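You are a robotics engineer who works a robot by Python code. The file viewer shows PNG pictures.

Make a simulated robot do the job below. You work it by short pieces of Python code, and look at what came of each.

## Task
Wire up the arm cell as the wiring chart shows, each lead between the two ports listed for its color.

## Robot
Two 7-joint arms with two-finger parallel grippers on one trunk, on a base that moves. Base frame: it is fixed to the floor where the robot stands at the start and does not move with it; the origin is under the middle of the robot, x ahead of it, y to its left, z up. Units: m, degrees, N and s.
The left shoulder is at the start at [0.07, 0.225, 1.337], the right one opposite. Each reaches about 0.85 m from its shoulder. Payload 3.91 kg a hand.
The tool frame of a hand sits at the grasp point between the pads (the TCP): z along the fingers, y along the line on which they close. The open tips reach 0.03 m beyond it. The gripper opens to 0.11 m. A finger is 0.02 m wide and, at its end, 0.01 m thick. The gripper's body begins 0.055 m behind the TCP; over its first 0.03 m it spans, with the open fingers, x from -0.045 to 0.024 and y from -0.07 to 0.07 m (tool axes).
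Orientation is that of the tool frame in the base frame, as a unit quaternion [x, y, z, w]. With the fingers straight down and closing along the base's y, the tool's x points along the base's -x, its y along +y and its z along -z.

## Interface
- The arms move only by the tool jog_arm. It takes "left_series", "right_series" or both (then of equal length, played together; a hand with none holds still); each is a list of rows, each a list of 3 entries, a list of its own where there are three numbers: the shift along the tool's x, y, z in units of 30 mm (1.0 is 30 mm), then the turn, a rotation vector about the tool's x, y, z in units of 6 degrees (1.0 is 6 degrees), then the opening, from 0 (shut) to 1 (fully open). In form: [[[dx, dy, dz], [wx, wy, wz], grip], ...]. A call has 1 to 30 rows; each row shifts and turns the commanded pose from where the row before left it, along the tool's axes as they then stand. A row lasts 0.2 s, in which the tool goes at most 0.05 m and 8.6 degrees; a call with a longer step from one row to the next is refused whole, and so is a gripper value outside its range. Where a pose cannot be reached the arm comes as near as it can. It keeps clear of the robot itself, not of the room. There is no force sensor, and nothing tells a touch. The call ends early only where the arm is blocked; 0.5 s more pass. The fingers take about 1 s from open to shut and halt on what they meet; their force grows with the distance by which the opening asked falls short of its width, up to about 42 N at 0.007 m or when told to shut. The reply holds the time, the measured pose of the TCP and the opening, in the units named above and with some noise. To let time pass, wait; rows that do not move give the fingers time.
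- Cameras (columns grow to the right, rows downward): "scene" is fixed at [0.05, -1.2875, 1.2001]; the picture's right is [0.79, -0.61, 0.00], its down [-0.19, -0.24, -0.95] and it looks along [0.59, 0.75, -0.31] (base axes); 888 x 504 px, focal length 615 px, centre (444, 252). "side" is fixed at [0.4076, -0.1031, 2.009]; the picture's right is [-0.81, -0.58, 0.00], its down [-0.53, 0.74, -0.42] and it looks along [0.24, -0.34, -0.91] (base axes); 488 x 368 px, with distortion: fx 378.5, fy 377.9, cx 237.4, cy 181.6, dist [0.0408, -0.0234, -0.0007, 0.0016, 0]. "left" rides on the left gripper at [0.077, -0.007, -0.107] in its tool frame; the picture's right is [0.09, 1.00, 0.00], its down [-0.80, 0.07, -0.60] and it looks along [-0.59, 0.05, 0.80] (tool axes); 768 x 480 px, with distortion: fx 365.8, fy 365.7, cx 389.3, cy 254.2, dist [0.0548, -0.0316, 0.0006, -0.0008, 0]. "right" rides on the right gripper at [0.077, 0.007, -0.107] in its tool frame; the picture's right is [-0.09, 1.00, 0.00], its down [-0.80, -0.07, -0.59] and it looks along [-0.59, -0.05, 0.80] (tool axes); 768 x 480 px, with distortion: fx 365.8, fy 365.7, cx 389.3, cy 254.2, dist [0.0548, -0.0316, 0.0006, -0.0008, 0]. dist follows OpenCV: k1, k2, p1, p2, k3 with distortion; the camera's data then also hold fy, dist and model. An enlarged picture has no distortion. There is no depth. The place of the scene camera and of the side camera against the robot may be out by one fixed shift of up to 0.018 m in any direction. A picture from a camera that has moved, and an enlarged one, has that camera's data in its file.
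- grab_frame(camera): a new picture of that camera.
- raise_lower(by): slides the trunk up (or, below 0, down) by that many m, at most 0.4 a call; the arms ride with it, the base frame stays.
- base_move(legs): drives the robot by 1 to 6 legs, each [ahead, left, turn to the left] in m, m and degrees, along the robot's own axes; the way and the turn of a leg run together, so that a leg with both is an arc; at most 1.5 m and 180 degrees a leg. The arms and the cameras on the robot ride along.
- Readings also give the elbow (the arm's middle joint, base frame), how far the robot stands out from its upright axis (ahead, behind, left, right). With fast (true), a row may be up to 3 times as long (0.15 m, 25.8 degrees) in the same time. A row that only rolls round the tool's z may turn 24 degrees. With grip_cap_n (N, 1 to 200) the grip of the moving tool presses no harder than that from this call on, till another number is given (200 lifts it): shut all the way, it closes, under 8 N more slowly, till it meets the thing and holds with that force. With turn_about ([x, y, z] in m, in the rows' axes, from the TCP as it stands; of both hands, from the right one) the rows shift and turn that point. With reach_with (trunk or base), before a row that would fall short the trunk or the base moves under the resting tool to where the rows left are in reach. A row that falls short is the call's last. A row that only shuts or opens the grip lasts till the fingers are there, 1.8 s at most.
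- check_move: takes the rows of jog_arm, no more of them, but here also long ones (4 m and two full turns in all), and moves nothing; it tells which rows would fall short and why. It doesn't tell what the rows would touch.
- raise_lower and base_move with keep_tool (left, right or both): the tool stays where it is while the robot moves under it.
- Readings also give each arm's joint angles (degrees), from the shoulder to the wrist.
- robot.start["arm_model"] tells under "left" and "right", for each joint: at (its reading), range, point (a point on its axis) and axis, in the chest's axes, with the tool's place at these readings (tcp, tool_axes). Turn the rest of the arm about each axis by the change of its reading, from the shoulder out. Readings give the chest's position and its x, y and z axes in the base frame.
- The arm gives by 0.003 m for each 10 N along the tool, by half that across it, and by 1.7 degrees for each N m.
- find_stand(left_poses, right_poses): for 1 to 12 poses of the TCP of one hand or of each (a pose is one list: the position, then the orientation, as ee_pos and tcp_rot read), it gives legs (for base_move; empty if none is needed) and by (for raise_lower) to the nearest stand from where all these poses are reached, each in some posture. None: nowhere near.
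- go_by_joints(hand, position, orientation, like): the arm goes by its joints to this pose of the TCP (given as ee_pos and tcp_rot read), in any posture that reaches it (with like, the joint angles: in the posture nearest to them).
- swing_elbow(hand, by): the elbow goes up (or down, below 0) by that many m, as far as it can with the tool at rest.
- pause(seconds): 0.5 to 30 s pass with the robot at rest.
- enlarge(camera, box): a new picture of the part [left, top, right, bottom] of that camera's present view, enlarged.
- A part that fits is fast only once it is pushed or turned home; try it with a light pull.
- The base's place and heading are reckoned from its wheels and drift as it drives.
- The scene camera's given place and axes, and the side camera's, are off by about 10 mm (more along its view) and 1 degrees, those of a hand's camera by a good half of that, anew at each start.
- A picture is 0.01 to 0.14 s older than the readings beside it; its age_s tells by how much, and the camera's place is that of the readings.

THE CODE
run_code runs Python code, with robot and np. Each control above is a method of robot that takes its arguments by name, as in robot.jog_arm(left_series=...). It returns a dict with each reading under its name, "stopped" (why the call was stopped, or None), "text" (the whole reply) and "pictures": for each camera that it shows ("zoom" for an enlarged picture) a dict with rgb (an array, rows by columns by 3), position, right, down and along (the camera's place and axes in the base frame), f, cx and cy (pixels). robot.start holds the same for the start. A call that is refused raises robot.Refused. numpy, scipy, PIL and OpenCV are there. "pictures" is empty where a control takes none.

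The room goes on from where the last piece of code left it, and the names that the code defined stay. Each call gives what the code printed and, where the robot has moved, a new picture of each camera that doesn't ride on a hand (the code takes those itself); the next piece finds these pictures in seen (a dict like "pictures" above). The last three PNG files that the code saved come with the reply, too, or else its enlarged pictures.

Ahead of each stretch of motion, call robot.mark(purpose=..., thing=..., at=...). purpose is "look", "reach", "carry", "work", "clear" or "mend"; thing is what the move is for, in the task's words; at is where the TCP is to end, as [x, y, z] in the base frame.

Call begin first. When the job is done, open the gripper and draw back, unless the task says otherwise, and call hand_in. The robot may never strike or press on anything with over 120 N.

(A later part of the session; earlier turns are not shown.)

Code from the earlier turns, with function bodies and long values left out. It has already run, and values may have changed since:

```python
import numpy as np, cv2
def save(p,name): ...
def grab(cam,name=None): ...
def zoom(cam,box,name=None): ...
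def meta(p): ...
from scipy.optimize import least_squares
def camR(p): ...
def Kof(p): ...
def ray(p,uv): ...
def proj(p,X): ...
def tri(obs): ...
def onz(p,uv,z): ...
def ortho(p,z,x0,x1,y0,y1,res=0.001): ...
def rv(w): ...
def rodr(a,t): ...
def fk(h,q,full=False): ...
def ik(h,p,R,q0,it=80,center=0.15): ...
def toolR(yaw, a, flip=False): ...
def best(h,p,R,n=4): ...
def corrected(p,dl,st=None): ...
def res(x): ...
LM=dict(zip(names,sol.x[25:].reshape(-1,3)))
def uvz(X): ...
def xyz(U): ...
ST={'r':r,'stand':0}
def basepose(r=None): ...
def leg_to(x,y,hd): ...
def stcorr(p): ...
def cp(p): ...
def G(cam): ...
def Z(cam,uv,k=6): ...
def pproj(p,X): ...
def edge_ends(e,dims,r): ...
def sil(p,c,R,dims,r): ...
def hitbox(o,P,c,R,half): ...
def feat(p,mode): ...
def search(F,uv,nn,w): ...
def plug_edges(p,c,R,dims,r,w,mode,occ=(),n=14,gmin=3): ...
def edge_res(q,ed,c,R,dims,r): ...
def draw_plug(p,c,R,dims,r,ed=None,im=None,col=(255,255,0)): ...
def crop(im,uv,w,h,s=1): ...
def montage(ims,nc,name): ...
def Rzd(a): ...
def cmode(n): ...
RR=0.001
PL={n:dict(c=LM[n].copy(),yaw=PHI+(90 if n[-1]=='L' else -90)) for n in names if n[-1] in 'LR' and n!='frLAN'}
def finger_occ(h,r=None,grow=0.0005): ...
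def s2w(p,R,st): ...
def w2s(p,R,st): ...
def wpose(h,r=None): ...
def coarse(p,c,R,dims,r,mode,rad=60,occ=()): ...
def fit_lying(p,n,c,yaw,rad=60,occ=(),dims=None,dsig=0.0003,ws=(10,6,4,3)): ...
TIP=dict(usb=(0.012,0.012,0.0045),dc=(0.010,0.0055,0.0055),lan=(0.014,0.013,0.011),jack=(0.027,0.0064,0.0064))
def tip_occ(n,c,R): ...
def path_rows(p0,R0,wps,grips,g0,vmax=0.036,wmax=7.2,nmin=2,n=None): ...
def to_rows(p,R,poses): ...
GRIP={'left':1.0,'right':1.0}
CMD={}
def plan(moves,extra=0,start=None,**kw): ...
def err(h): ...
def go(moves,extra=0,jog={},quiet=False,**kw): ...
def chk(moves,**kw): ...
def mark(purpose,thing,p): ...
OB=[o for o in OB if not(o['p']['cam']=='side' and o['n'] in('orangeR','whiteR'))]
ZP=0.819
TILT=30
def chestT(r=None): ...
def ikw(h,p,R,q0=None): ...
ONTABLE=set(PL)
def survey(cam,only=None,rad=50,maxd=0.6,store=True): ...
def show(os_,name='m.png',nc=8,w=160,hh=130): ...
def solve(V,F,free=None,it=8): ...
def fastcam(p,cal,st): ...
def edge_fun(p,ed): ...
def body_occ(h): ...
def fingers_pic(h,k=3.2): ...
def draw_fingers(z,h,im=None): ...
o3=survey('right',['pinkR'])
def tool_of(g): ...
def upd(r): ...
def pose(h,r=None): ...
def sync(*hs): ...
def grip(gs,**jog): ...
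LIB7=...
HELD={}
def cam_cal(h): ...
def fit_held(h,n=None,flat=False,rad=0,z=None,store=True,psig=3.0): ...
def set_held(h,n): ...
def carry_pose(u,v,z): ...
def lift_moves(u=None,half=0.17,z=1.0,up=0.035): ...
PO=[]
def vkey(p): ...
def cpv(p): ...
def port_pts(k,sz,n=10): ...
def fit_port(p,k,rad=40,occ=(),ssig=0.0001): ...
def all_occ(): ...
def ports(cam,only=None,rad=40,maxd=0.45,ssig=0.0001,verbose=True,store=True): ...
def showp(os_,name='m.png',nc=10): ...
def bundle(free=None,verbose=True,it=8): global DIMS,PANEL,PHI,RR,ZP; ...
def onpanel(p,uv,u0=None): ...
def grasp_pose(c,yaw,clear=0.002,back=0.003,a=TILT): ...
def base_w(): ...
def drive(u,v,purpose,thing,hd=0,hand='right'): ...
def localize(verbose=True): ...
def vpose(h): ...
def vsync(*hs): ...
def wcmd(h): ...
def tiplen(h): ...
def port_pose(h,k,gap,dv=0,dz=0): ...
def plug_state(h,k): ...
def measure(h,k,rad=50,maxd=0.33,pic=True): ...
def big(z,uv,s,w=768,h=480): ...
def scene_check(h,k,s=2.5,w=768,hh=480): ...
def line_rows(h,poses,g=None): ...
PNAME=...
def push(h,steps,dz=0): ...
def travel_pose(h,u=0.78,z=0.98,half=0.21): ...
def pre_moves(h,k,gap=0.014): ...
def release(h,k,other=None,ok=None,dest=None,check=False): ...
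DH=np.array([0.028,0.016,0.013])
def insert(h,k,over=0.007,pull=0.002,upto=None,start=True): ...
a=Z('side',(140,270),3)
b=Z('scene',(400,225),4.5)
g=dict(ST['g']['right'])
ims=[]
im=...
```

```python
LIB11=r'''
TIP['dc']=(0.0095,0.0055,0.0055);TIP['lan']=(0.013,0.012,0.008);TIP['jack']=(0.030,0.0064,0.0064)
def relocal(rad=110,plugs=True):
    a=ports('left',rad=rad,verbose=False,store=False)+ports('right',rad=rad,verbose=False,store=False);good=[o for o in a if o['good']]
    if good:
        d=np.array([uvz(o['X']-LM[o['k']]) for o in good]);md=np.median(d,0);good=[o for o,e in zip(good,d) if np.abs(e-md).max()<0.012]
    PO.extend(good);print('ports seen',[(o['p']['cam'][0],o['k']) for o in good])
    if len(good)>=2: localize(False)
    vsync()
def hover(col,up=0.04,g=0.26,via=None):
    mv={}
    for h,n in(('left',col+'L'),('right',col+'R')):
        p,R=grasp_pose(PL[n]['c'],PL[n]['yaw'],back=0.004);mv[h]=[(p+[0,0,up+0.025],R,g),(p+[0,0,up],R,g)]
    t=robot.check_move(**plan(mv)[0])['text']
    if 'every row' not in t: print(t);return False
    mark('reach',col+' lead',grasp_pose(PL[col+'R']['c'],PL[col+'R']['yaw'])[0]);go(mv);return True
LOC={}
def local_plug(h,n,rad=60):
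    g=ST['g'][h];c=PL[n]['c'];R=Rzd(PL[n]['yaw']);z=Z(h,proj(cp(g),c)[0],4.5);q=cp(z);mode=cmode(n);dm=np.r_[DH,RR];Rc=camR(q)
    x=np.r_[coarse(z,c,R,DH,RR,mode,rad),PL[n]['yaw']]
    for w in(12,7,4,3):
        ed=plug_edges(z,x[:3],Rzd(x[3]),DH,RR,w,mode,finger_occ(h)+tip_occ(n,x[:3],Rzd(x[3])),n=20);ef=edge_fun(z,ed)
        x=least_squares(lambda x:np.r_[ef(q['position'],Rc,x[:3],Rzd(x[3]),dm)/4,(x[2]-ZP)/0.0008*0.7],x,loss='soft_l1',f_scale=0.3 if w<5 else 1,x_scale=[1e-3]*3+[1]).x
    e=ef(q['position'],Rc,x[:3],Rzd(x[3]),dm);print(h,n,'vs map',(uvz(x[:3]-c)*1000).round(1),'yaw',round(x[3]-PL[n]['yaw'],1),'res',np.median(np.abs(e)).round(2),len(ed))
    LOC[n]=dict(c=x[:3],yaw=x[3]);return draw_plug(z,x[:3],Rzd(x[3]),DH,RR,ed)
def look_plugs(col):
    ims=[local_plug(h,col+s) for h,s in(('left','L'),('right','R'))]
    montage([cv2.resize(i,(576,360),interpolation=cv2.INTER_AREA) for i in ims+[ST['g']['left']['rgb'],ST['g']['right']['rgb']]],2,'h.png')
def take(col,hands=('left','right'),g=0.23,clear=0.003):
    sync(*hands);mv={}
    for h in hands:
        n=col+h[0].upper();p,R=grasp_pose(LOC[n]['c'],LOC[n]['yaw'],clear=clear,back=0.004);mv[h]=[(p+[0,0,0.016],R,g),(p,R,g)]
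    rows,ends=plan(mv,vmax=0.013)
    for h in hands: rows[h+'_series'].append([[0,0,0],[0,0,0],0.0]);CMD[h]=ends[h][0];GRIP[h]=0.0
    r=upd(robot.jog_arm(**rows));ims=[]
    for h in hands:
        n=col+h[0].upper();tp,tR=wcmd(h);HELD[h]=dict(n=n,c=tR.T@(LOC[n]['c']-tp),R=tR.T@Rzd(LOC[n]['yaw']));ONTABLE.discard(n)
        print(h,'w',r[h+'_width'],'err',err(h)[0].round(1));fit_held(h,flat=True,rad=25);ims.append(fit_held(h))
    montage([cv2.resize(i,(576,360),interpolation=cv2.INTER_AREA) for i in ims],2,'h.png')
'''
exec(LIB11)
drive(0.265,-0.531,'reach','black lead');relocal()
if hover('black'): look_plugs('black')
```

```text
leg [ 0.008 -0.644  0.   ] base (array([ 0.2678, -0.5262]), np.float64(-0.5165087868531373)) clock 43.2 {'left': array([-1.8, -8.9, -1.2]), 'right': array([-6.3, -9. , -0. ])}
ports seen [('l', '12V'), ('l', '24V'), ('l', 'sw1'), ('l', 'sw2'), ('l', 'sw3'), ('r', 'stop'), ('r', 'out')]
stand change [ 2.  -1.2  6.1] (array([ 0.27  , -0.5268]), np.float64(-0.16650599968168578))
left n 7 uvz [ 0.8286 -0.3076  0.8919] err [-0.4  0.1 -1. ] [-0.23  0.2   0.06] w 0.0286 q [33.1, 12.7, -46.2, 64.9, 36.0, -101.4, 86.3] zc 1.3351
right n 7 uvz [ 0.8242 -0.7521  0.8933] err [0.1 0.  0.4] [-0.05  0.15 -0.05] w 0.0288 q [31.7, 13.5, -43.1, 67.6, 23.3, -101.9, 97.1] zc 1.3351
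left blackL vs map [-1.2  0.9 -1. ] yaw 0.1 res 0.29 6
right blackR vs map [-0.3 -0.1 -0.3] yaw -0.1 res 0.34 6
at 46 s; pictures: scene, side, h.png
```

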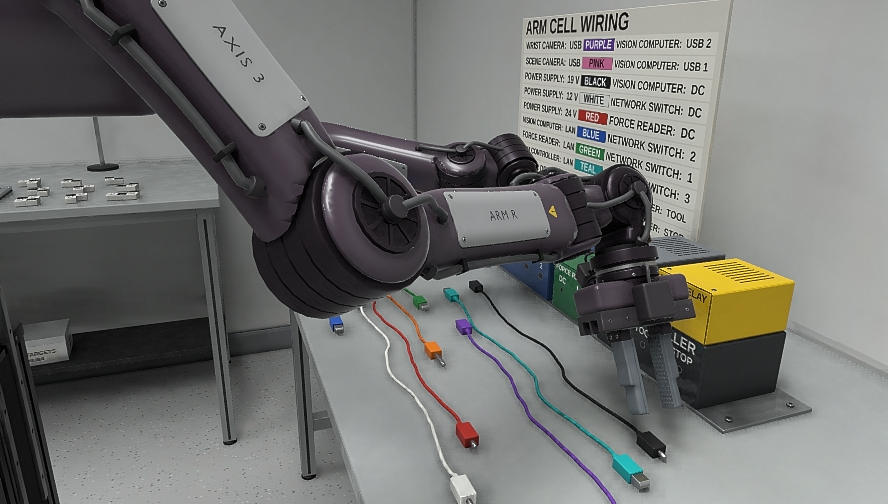

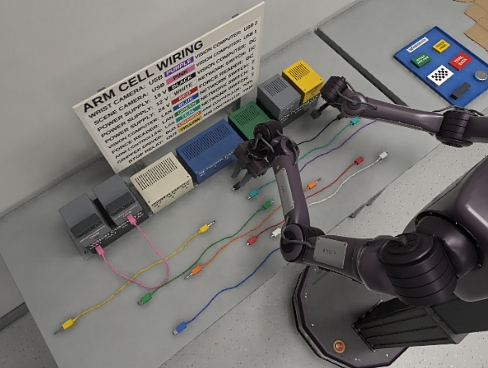

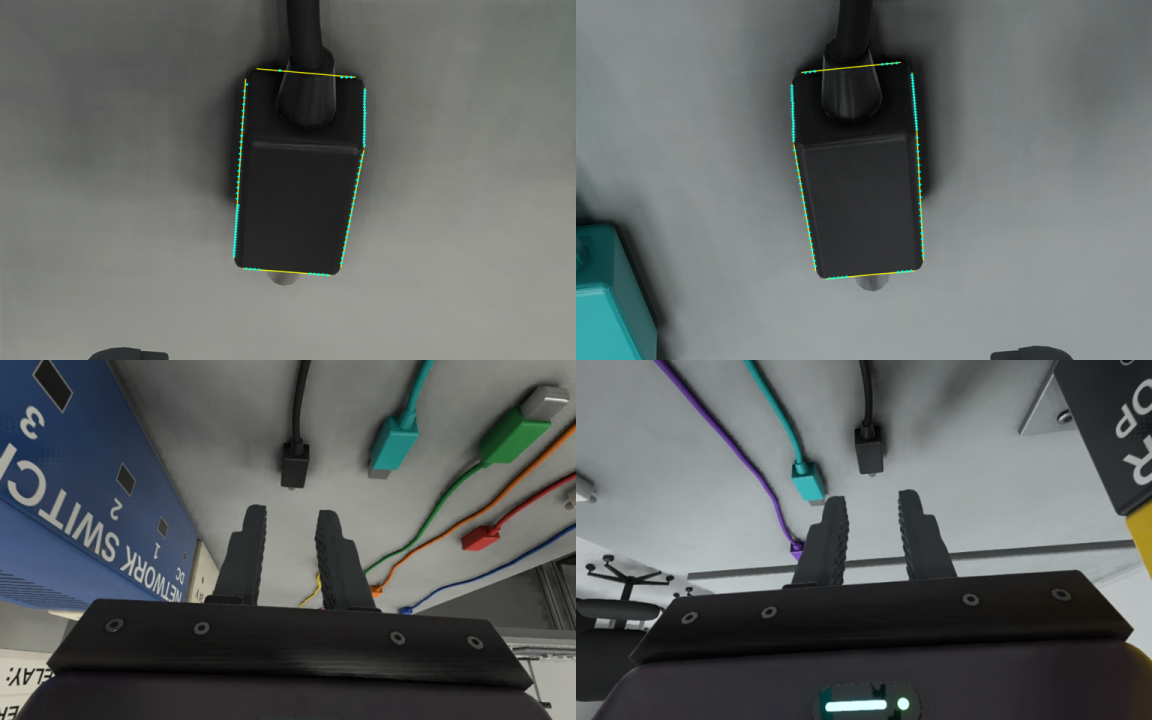

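```python
take('black')
def lift(col,**kw):
    mv=lift_moves(**kw);t=robot.check_move(**plan(mv)[0])['text']
    if 'every row' not in t: print(t);return False
    mark('carry',col+' lead',mv['right'][-1][0]);go(mv);return True
def held_pics(name='a.png',**kw):
    montage([cv2.resize(fit_held(h,**kw),(576,360),interpolation=cv2.INTER_AREA) for h in('left','right') if h in HELD],2,name)
if all(0.013<ST['r'][h+'_width']<0.017 for h in HELD) and lift('black'): held_pics(store=False)
```

```text
left w 0.0146 err [1.5 0.7 0.5]
left blackL held c [ 1.9  0.3 30.4] moved [-0.2  0.3  0.3] rot [0.2 0.2 0. ] res 0.65 6
left blackL held c [ 2.2  0.3 29.9] moved [-0.4 -0.   0.3] rot [-0.1  0.3  0.1] res 0.32 6
right w 0.0146 err [-0.2  1.1 -0. ]
right blackR held c [ 1.4 -0.5 29.6] moved [-0.2 -0.5  1.2] rot [-0.4  0.4 -0. ] res 0.27 6
right blackR held c [ 1.5 -0.5 29.5] moved [-0.1 -0.   0. ] rot [-0.1  0.1 -0.2] res 0.29 6
left n 15 uvz [ 0.7894 -0.3611  1.0013] err [-0.6 -1.6  1.3] [ 0.3  -0.22 -0.07] w 0.0146 q [1.6, 7.7, -13.1, 114.1, 0.5, -84.5, 14.7] zc 1.3359
right n 15 uvz [ 0.789  -0.6972  0.9996] err [-1.   2.2 -0.4] [ 0.16 -0.46  0.01] w 0.0146 q [1.9, 6.8, -9.5, 113.5, -14.7, -83.8, 26.1] zc 1.3359
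left blackL held c [ 2.4  0.2 29.6] moved [-0.4 -0.1  0.1] rot [-0.   0.4  0.1] res 0.53 6
right blackR held c [ 1.1 -0.6 30.1] moved [ 0.6 -0.1 -0.3] rot [-0.1  0.5 -0.1] res 0.89 6
at 52 s; pictures: scene, side, h.png, a.png
```

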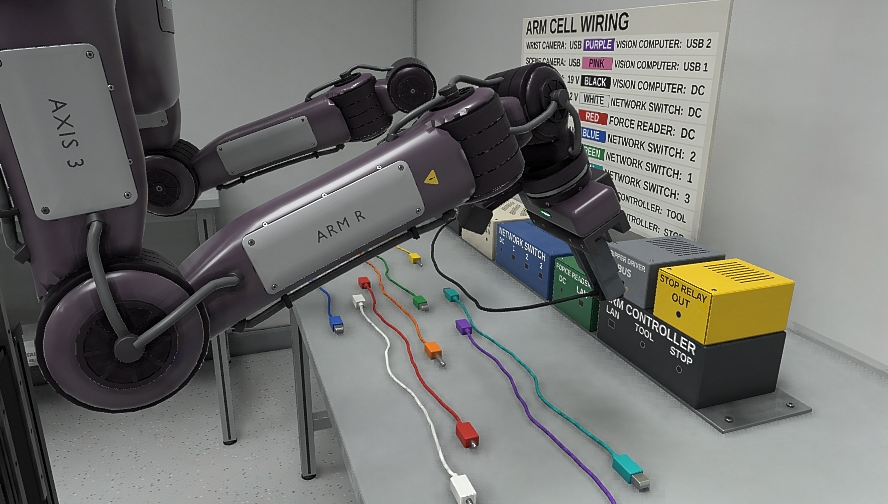

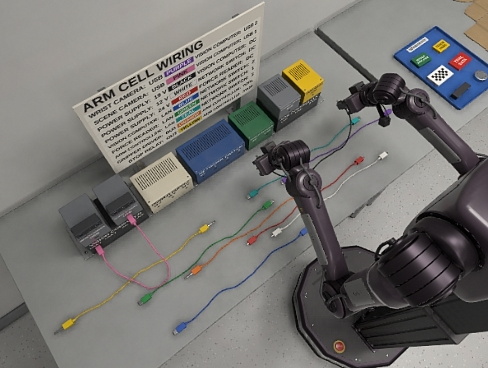

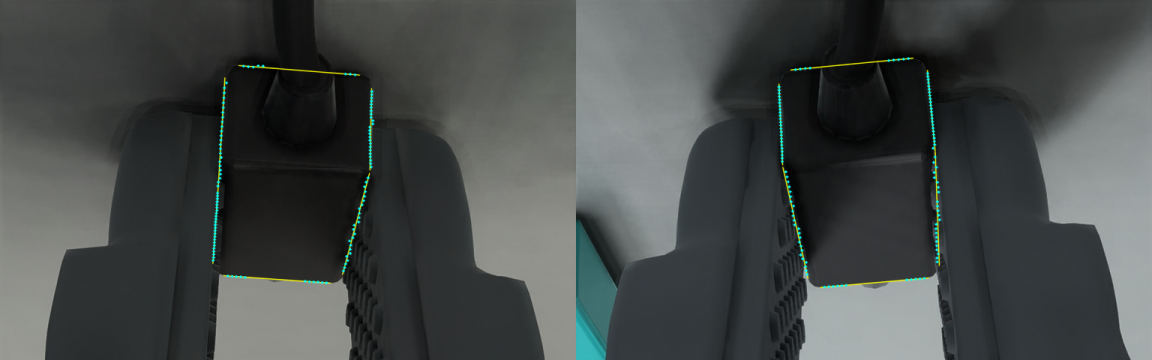

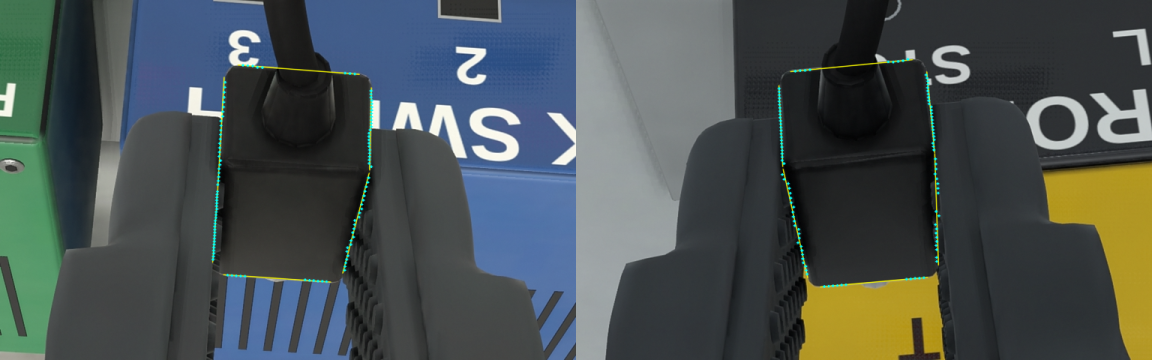

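```python
ports('left',verbose=False);ports('right',verbose=False);bundle(verbose=False)
drive(0.265,0.018,'carry','black lead');relocal()
def to_port(h,k,other=None):
    vsync(h);mv={h:pre_moves(h,k)}
    if other: vsync(other[0]);mv[other[0]]=[(*other[1],0)]
    t=robot.check_move(**plan(mv)[0])['text']
    if 'every row' not in t: print(t);return False
    mark('carry',HELD[h]['n'][:-1]+' lead, plug for '+PNAME[k],mv[h][-1][0]);go(mv);return True
def view(h,k):
    d,im=measure(h,k);montage([cv2.resize(im,(576,360),interpolation=cv2.INTER_AREA),scene_check(h,k,1.8,576,360)],2,'h.png');return d
for h in HELD: fit_held(h)
if to_port('left','vcDC'): view('left','vcDC')
```

```text
leg [-0.007  0.544  0.   ] base (array([0.2658, 0.0148]), np.float64(-0.5018560749492487)) clock 55.2 {'left': array([ 0.9, -1.4,  1. ]), 'right': array([ 2.9, -0.1, -1.3])}
ports seen [('l', 'usb2'), ('l', 'vcDC'), ('l', 'vcLAN'), ('l', '19V'), ('l', '12V'), ('r', 'vcDC'), ('r', 'vcLAN'), ('r', '19V'), ('r', '12V'), ('r', '24V'), ('r', 'swDC'), ('r', 'sw1'), ('r', 'sw2'), ('r', 'sw3'), ('r', 'frDC')]
stand change [-0.2  8.5  3. ] (array([0.2631, 0.0229]), np.float64(-0.32960918936682404))
left blackL held c [ 2.9  0.1 29.2] moved [-1.  -0.2  0.2] rot [0.  0.4 0.1] res 0.51 6
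right blackR held c [ 0.9 -0.5 30.4] moved [ 1.  -0.  -0.5] rot [0.1 0.1 0.8] res 0.73 6
left n 7 uvz [0.862  0.0771 0.888 ] err [-1.2  1.1  0.6] [-0.14 -0.2   0.11] w 0.0146 q [18.8, 3.5, -32.6, 77.6, 8.6, -64.9, 25.1] zc 1.3364
left ports vcDC:0.1 vcLAN:0.1 19V:0.2 12V:0.1 | bad ['usb2'] vw [ 0.7 -0.1  1.1  0.2  0.7  0.3]
left blackL held c [ 2.7  0.1 29.4] moved [ 0.3  0.  -0.1] rot [-0.  -0.5  0. ] res 0.45 6
left blackL -> vcDC tip du,dv,dz [-13.94   2.03   0.21] body gap 23.44 rpy [-0.15 -0.68  0.17]
scene says plug is off by du,dz [-0.67  0.48] res 0.11 edges 4 px/mm 5.5
at 57 s; pictures: scene, side, h.png
```

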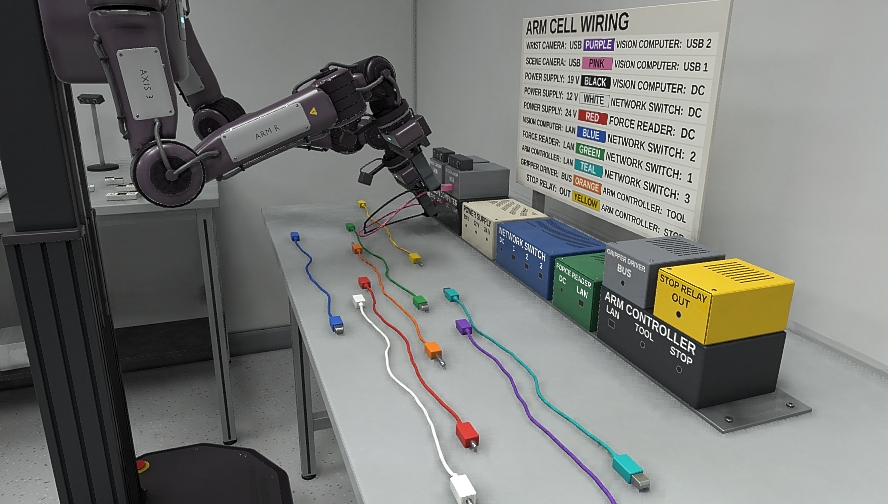

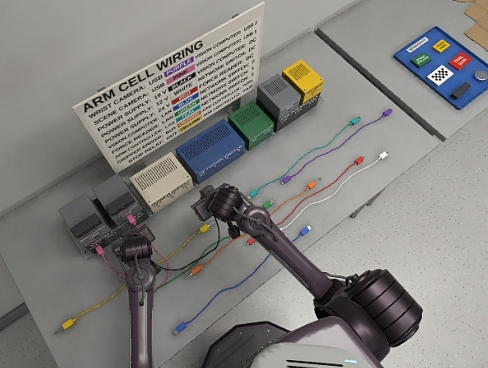

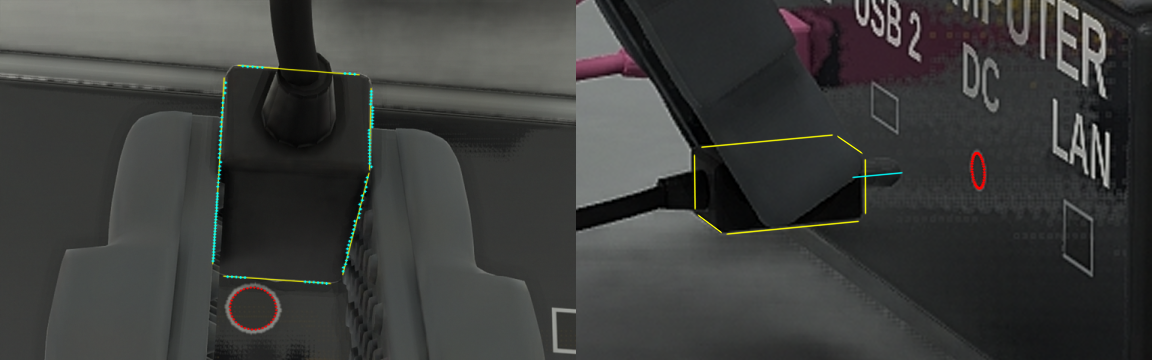

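```python
def nudge(h,du,dz):
    tp,tR=vpose(h);HELD[h]['c']=HELD[h]['c']+tR.T@xyz([du/1000,0,dz/1000])
nudge('left',-0.6,0.45)
insert('left','vcDC');view('left','vcDC')
```

```text
err [ 1.2 -0.8  0.6] [ 0.11  0.05 -0.17] 0.0146 59.8
left ports usb2:0.1 vcLAN:0.1 19V:0.1 | bad [] vw [ 0.5  0.1  1.3 -0.1  0.7 -1.4]
left blackL held c [ 3.3  0.1 28.5] moved [-0.4  0.1 -0. ] rot [-0.1  0.1 -0.2] res 0.24 6
left blackL -> vcDC tip du,dv,dz [ 9.41 -0.19  0.11] body gap 0.09 rpy [-0.03  0.1  -0.34]
scene says plug is off by du,dz [0.56 0.02] res 0.11 edges 3 px/mm 5.5
at 60 s; pictures: scene, side, h.png
```

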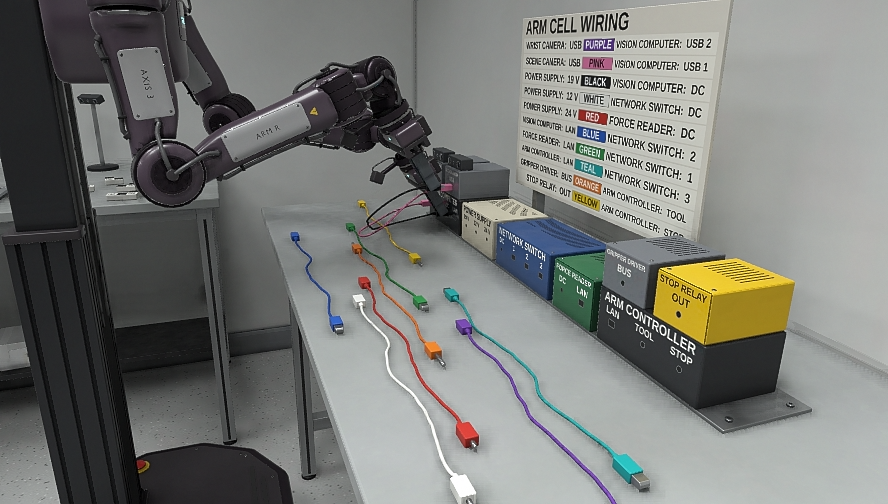

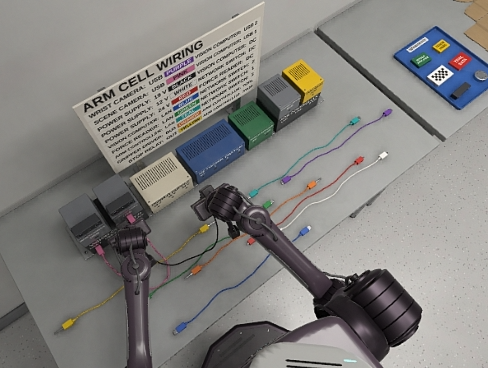

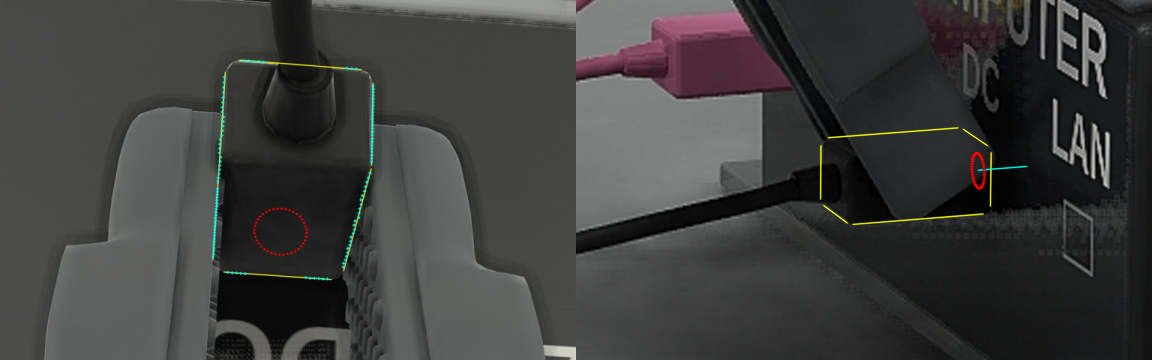

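```python
if release('left','vcDC','right','19V'): view('right','19V')
```

```text
left err [-2.4 -0.8 -1.6] q [20.7, 24.5, -38.6, 101.2, 36.4, -106.1, 53.6] 63.2
right err [ 0.7  1.1 -0.3] q [21.1, 7.0, -35.8, 77.9, -0.2, -65.6, 37.1] 63.2
right ports vcLAN:0.0 19V:0.0 12V:0.1 24V:0.1 swDC:0.1 | bad [] vw [-0.2  0.5  0.1 -0.7  0.1 -0.9]
right blackR held c [ 0.8 -0.3 30.6] moved [ 0.2  0.2 -0.1] rot [0.6 0.1 1.1] res 0.69 6
right blackR -> 19V tip du,dv,dz [-12.81   1.43   0.21] body gap 22.31 rpy [ 0.61 -0.01  0.95]
scene says plug is off by du,dz [-0.3   0.23] res 0.17 edges 4 px/mm 5.5
at 63 s; pictures: scene, side, h.png
```

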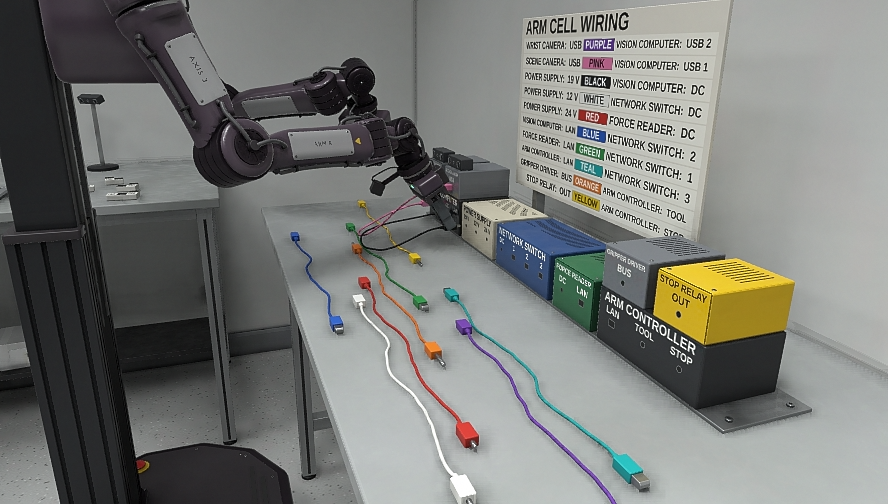

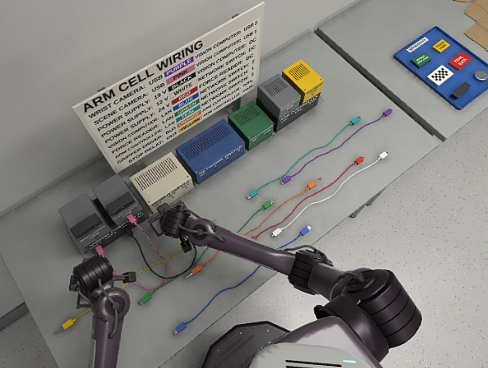

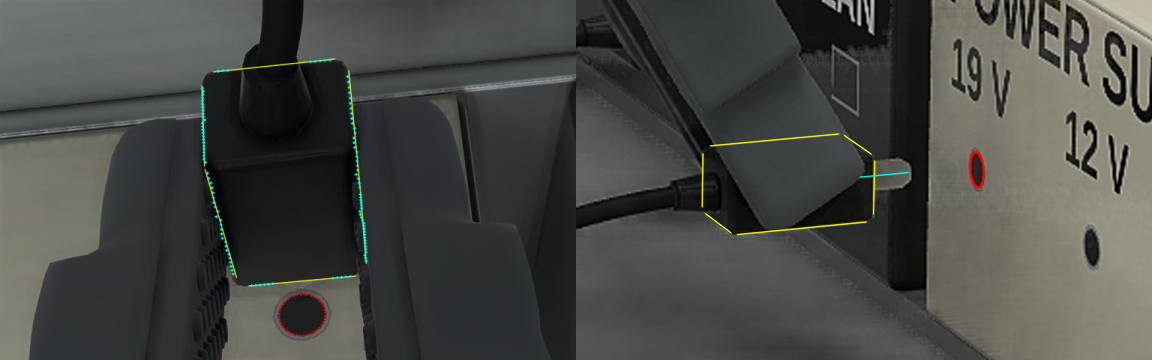

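```python
src=LIB7[LIB7.index('def fit_held'):LIB7.index('def set_held')].replace('DIMS','DH').replace("H_=HELD[h];n=H_['n'];","H_=HELD[h]=dict(HELD[h],R=square(HELD[h]['R']));n=H_['n'];").replace("np.radians([0.3,0.15 if flat else psig,0.7])","np.radians([0.1,0.15 if flat else psig,0.1])")
def square(R):
    x=R[:,0].copy();x[1]=0;x/=np.linalg.norm(x);y=np.array([0,np.sign(R[1,1]),0]);return np.array([x,y,np.cross(x,y)]).T
exec(src)
fit_held('right');fit_held('right');plug_state('right','19V');scene_check('right','19V')
```

```text
right blackR held c [ 0.3 -0.8 31.6] moved [ 0.9 -0.4 -0.6] rot [-0.  -0.7  0. ] res 0.72 6
right blackR held c [ 0.3 -0.7 31.6] moved [ 0.  0. -0.] rot [-0. -0.  0.] res 0.7 6
right blackR -> 19V tip du,dv,dz [-11.85   0.36  -0.11] body gap 21.35 rpy [ 0.44 -0.75 -0.65]
scene says plug is off by du,dz [-1.3  1. ] res 0.11 edges 4 px/mm 7.7
at 63 s; pictures: 567_zoom.png, 568_zoom.png, 570_zoom.png
```

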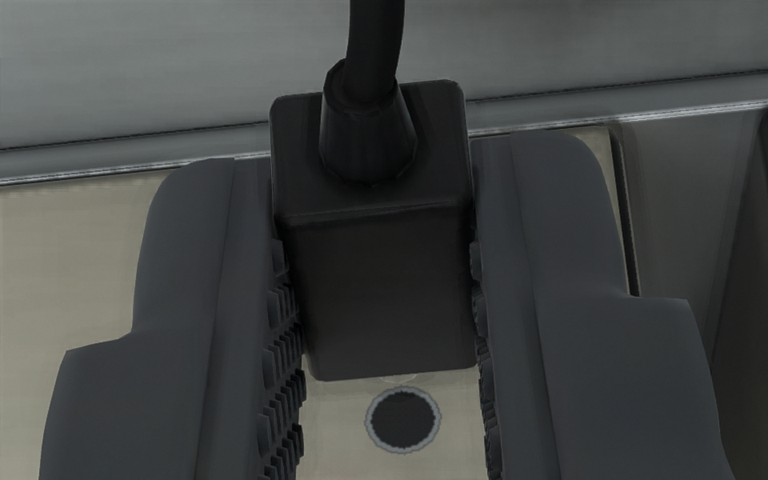

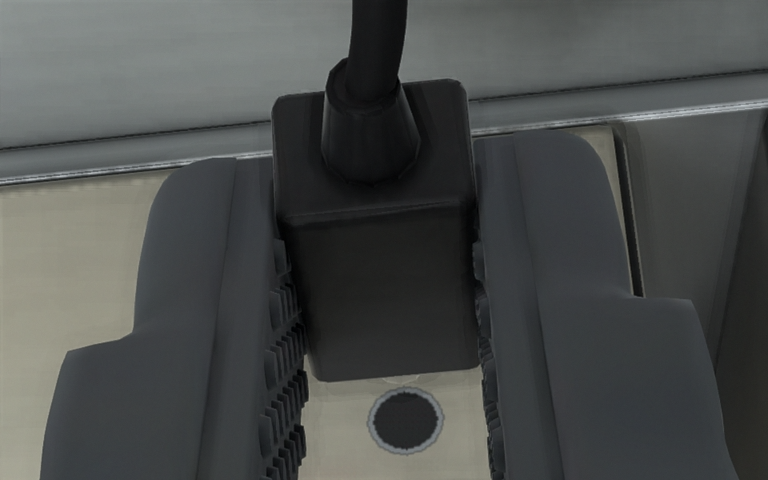

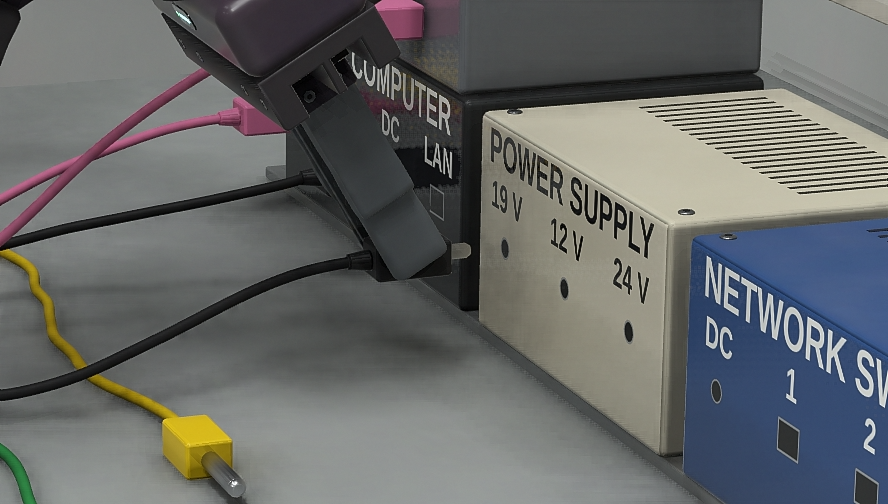

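```python
RH=toolR(0,TILT).T
HELD['right'].update(c=np.array([0.00095,-0.00045,0.0302]),R=RH)
d=plug_state('right','19V');scene_check('right','19V')
insert('right','19V');view('right','19V')
```

```text
right blackR -> 19V tip du,dv,dz [-13.13   0.66   0.78] body gap 22.63 rpy [ 0.47 -0.79 -0.66]
scene says plug is off by du,dz [0.08 0.04] res 0.07 edges 4 px/mm 7.7
err [ 0.7  0.2 -0.2] [ 0.18 -0.15  0.22] 0.0148 65.8
right ports vcLAN:0.0 12V:0.2 24V:0.2 swDC:0.0 | bad [] vw [-0.2  0.7  1.  -0.8  0.4 -0.6]
right blackR held c [ 0.3 -0.8 31.6] moved [ 1.3 -0.3 -0.8] rot [-0.   0.1  0. ] res 0.72 6
right blackR -> 19V tip du,dv,dz [10.73 -0.08 -0.63] body gap -1.23 rpy [ 0.13 -0.12  0.26]
scene says plug is off by du,dz [-0.87  0.88] res 0.37 edges 4 px/mm 5.5
at 66 s; pictures: scene, side, h.png
```

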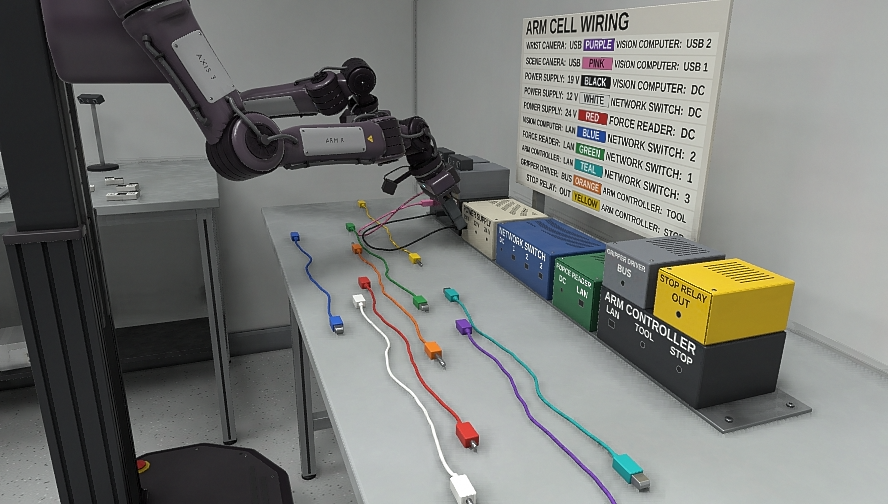

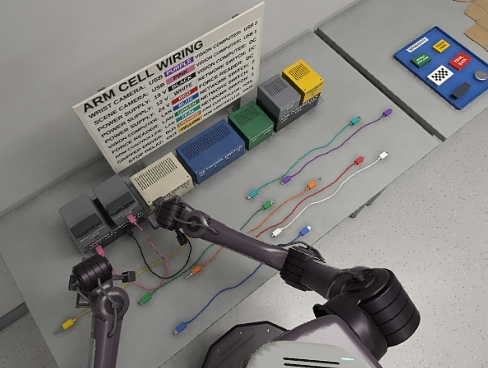

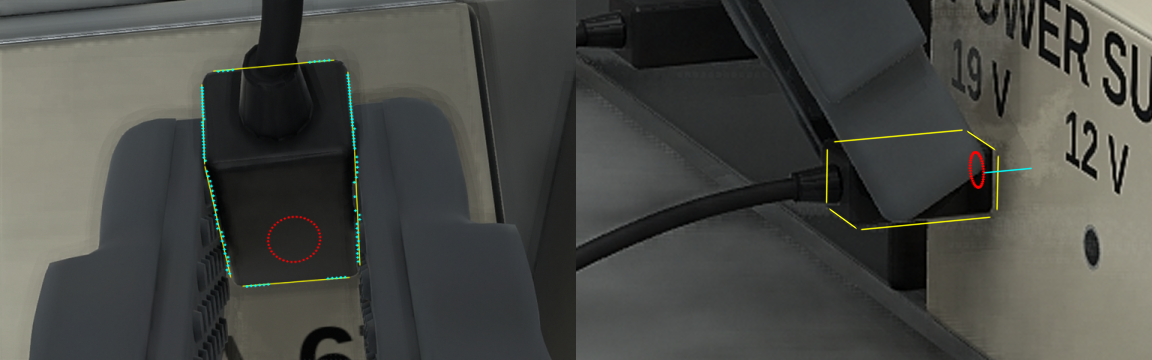

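```python
release('right','19V')
def overview(sd=(150,265),sc=(400,235)):
    a=Z('side',sd,3);b=Z('scene',sc,4.5)
    montage([cv2.resize(a['rgb'],(557,420),interpolation=cv2.INTER_AREA),cv2.resize(b['rgb'],(740,420),interpolation=cv2.INTER_AREA)],2,'a.png')
drive(0.265,-0.678,'reach','purple lead');relocal()
overview()
print(uvz(PL['purpleL']['c']),uvz(PL['purpleR']['c']))
```

```text
right err [-4.5  1.8  0.3] q [18.5, 21.5, -33.7, 101.8, 22.9, -105.4, 62.4] 69.0
leg [ 0.006 -0.701  0.   ] base (array([ 0.2552, -0.6806]), np.float64(-1.229609189366819)) clock 73.3 {'left': array([1.7, 2. , 0.6]), 'right': array([0.2, 3.4, 1.3])}
ports seen [('l', 'sw1'), ('l', 'sw2'), ('l', 'frDC'), ('l', 'frLAN'), ('l', 'acLAN')]
stand change [ 1.5 -9.   4.3] (array([ 0.2593, -0.6887]), np.float64(-0.9854975624471827))
[ 0.7487 -0.4385  0.8264] [ 0.7319 -0.9099  0.8264]
at 73 s; pictures: scene, side, a.png
```

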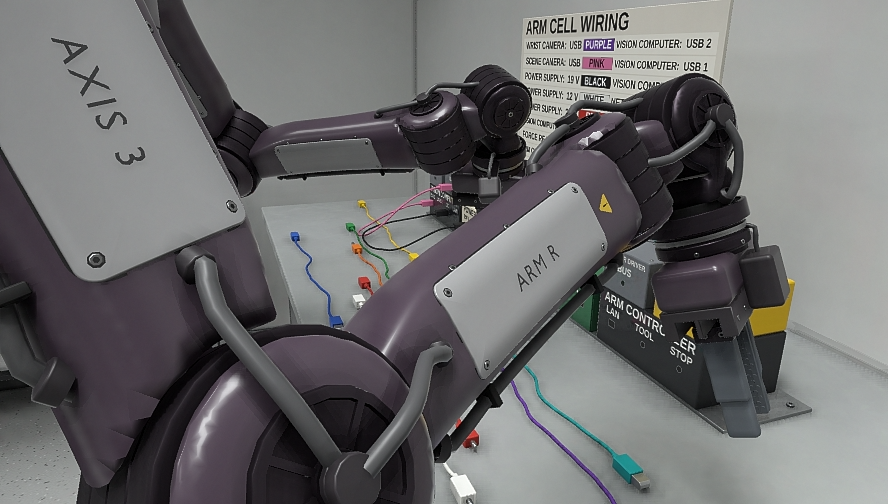

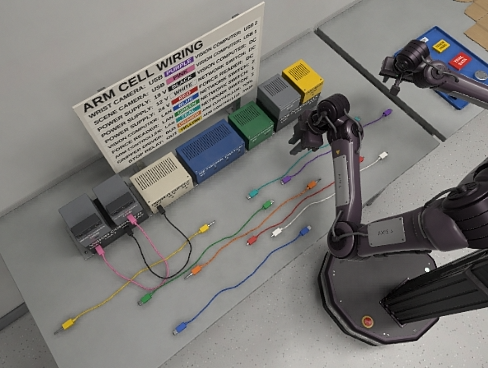

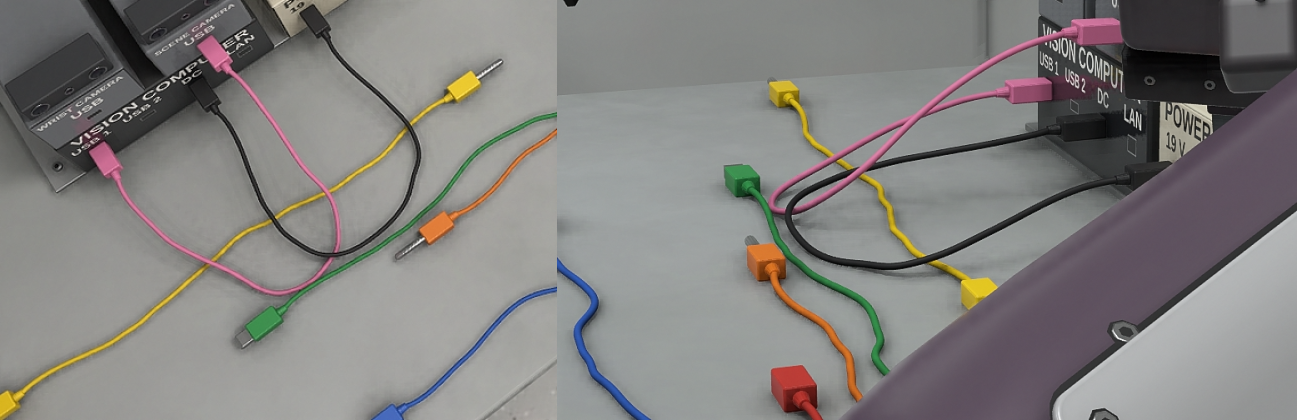

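```python
survey('right',['purpleR']);survey('left',['purpleL']);bundle(verbose=False);vsync()
print(uvz(PL['purpleL']['c']),uvz(PL['purpleR']['c']))
if hover('purple',up=0.035): look_plugs('purple')
```

```text
left purpleL d [ 0.1  0.8 -0. ] yaw 0.0 [27.8 15.8 12.8] 0.23 
[ 0.7487 -0.4384  0.8264] [ 0.7319 -0.91    0.8264]
left n 7 uvz [ 0.7472 -0.4528  0.8888] err [-1.1 -0.6  0.8] [ 0.2   0.21 -0.25] w 0.0276 q [24.0, 25.9, -52.9, 85.3, 44.7, -107.1, 85.0] zc 1.3356
right n 7 uvz [ 0.7307 -0.899   0.8869] err [-1.6 -2.7 -1. ] [ 0.04 -0.35  0.09] w 0.0276 q [23.8, 22.1, -53.6, 86.1, 33.7, -109.2, 99.6] zc 1.3356
left purpleL vs map [-0.5 -0.2  0.1] yaw -0.0 res 0.4 5
right purpleR vs map [-1.6 -2.  -0.6] yaw -0.7 res 0.24 5
at 75 s; pictures: scene, side, h.png
```

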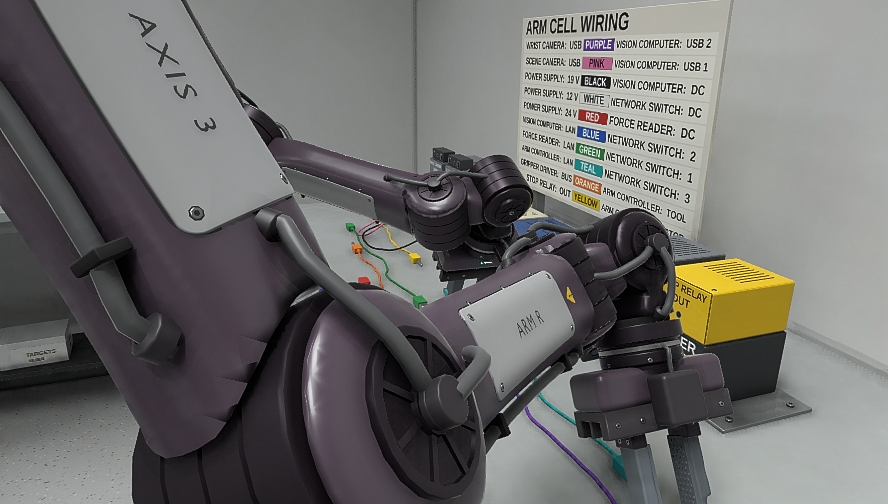

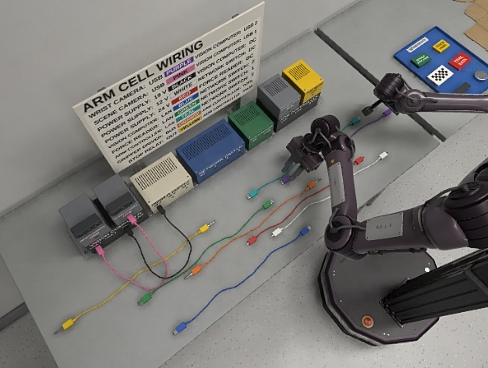

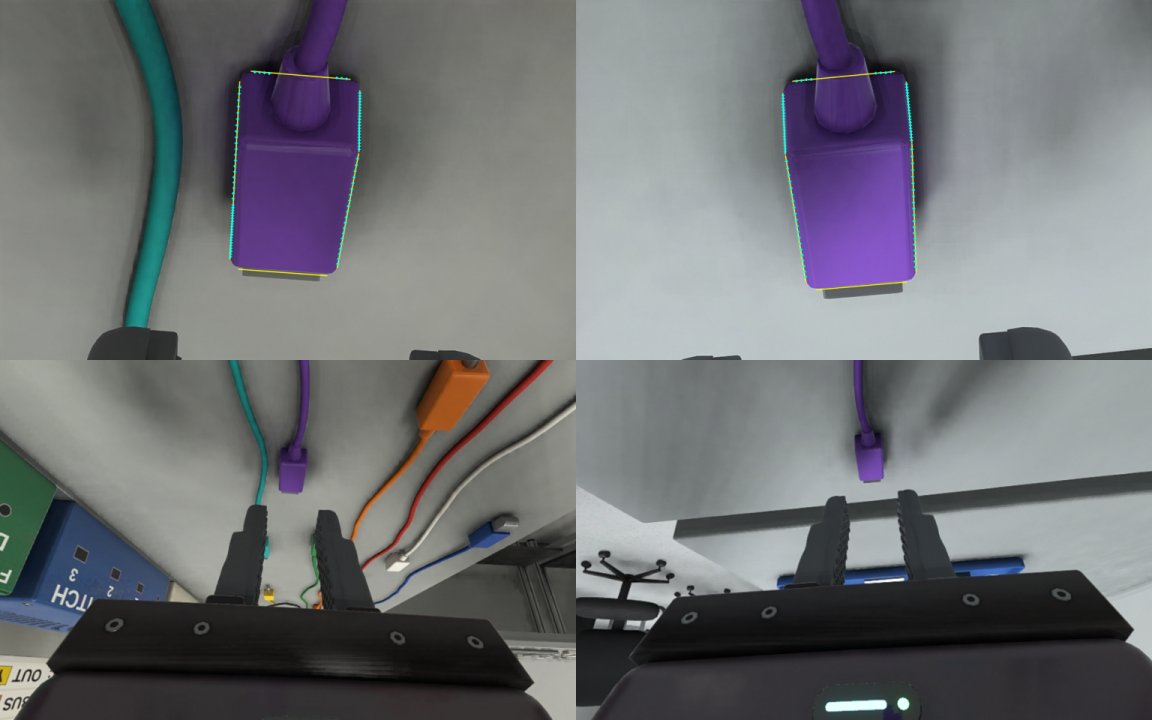

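```python
take('purple',g=0.205,clear=0.004)
if all(0.013<ST['r'][h+'_width']<0.017 for h in HELD) and lift('purple',u=0.78): held_pics(store=False)
```

```text
left w 0.0145 err [ 0.8 -2.4  0.2]
left purpleL held c [ 1.4  0.9 33. ] moved [ 1.5  0.9 -0.7] rot [ 0.1 -0.1  1.9] res 0.55 6
left purpleL held c [ 1.5  0.8 32.8] moved [-0.2 -0.1  0.1] rot [0.  0.3 1.7] res 0.5 6
right w 0.0149 err [ 2.2  2.3 -1.3]
right purpleR held c [ 1.3 -0.6 30.3] moved [ 0.3 -0.6  1.6] rot [ 0.4 -0.1 -0. ] res 0.31 6
right purpleR held c [ 1.3 -0.6 30.3] moved [-0.  0.  0.] rot [ 0.5  0.1 -0. ] res 0.3 6
left n 15 uvz [ 0.7803 -0.506   1.001 ] err [ 0.3 -0.7  1. ] [ 0.03 -0.36  0.34] w 0.0145 q [-0.8, 6.0, -10.1, 115.9, 8.1, -84.2, 4.6] zc 1.3365
right n 15 uvz [ 0.7832 -0.8435  0.9997] err [ 3.3  1.7 -0.3] [-0.19  0.37 -0.32] w 0.0149 q [3.9, 8.5, -16.7, 112.5, -2.9, -85.4, 21.2] zc 1.3365
left purpleL held c [ 1.8  0.4 32.6] moved [-0.3 -0.4  0.1] rot [-0.  -0.3  0. ] res 0.24 6
right purpleR held c [ 1.3 -0.6 30.6] moved [ 0.2  0.1 -0.2] rot [0.5 0.  0. ] res 0.28 6
at 80 s; pictures: scene, side, h.png, a.png
```

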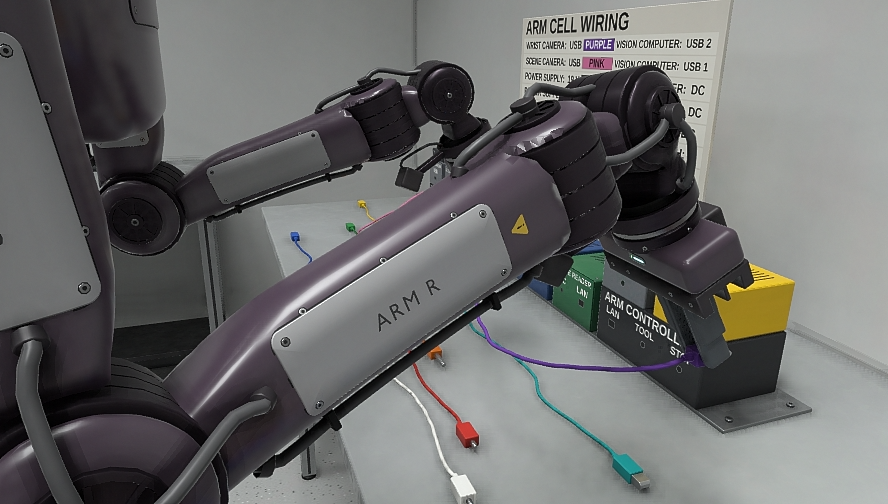

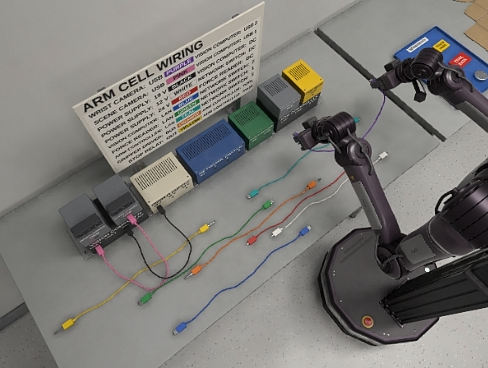

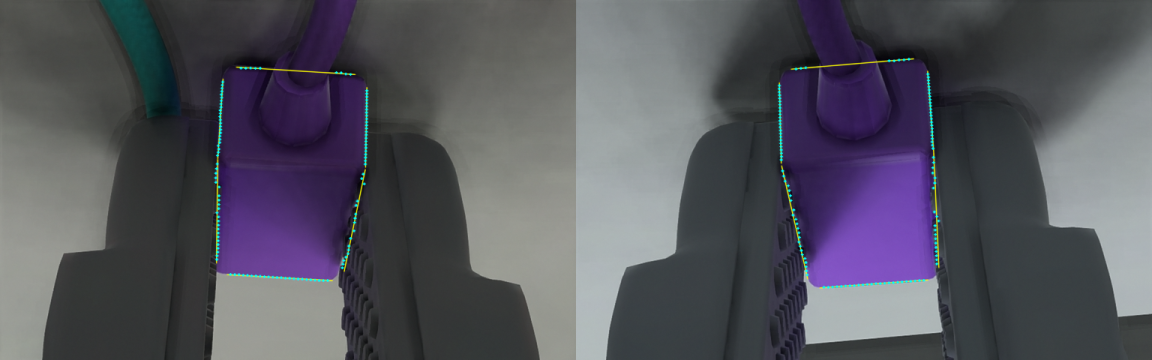

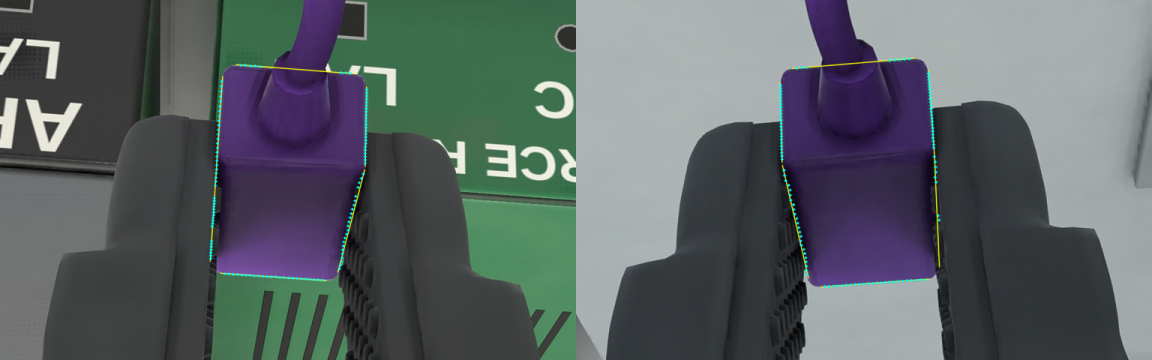

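```python
drive(0.268,0.14,'carry','purple lead');relocal()
for h in HELD: fit_held(h)
if to_port('left','wrist'): view('left','wrist')
```

```text
leg [-0.006  0.829  0.   ] base (array([0.2725, 0.1368]), np.float64(-1.582069421489532)) clock 85.2 {'left': array([-3.8,  1.7,  0.2]), 'right': array([-1.1,  4.1, -1.7])}
ports seen [('l', 'usb2'), ('l', 'wrist'), ('r', 'usb2'), ('r', 'vcLAN'), ('r', 'wrist'), ('r', '12V'), ('r', '24V'), ('r', 'swDC'), ('r', 'sw1'), ('r', 'sw2')]
stand change [-0.5  4.8  6.8] (array([0.2706, 0.1411]), np.float64(-1.1922261066266593))
left purpleL held c [ 1.7  0.4 32.7] moved [-0.2 -0.4  0. ] rot [-0.  -0.1  0. ] res 0.29 6
right purpleR held c [ 1.4 -0.6 30.3] moved [-0.1  0.  -0. ] rot [ 0.  0. -0.] res 0.35 6
left n 7 uvz [0.862  0.1555 0.9541] err [ 0.6 -0.1  0.1] [ 0.06 -0.27  0.1 ] w 0.0145 q [22.8, 1.9, -38.3, 84.1, 16.9, -76.8, 22.8] zc 1.3362
left ports usb2:0.1 vcLAN:0.1 | bad [] vw [ 0.4  0.5 -0.4 -0.4  0.3 -0.9]
left purpleL held c [ 1.9  0.4 32.4] moved [-0.3 -0.   0.1] rot [-0.  -0.1  0. ] res 0.23 6
left purpleL -> wrist tip du,dv,dz [-13.73   0.38   1.11] body gap 22.73 rpy [ 0.04 -0.43  0.14]
scene says plug is off by du,dz [-0.91  0.77] res 0.08 edges 3 px/mm 5.5
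at 87 s; pictures: scene, side, h.png
```

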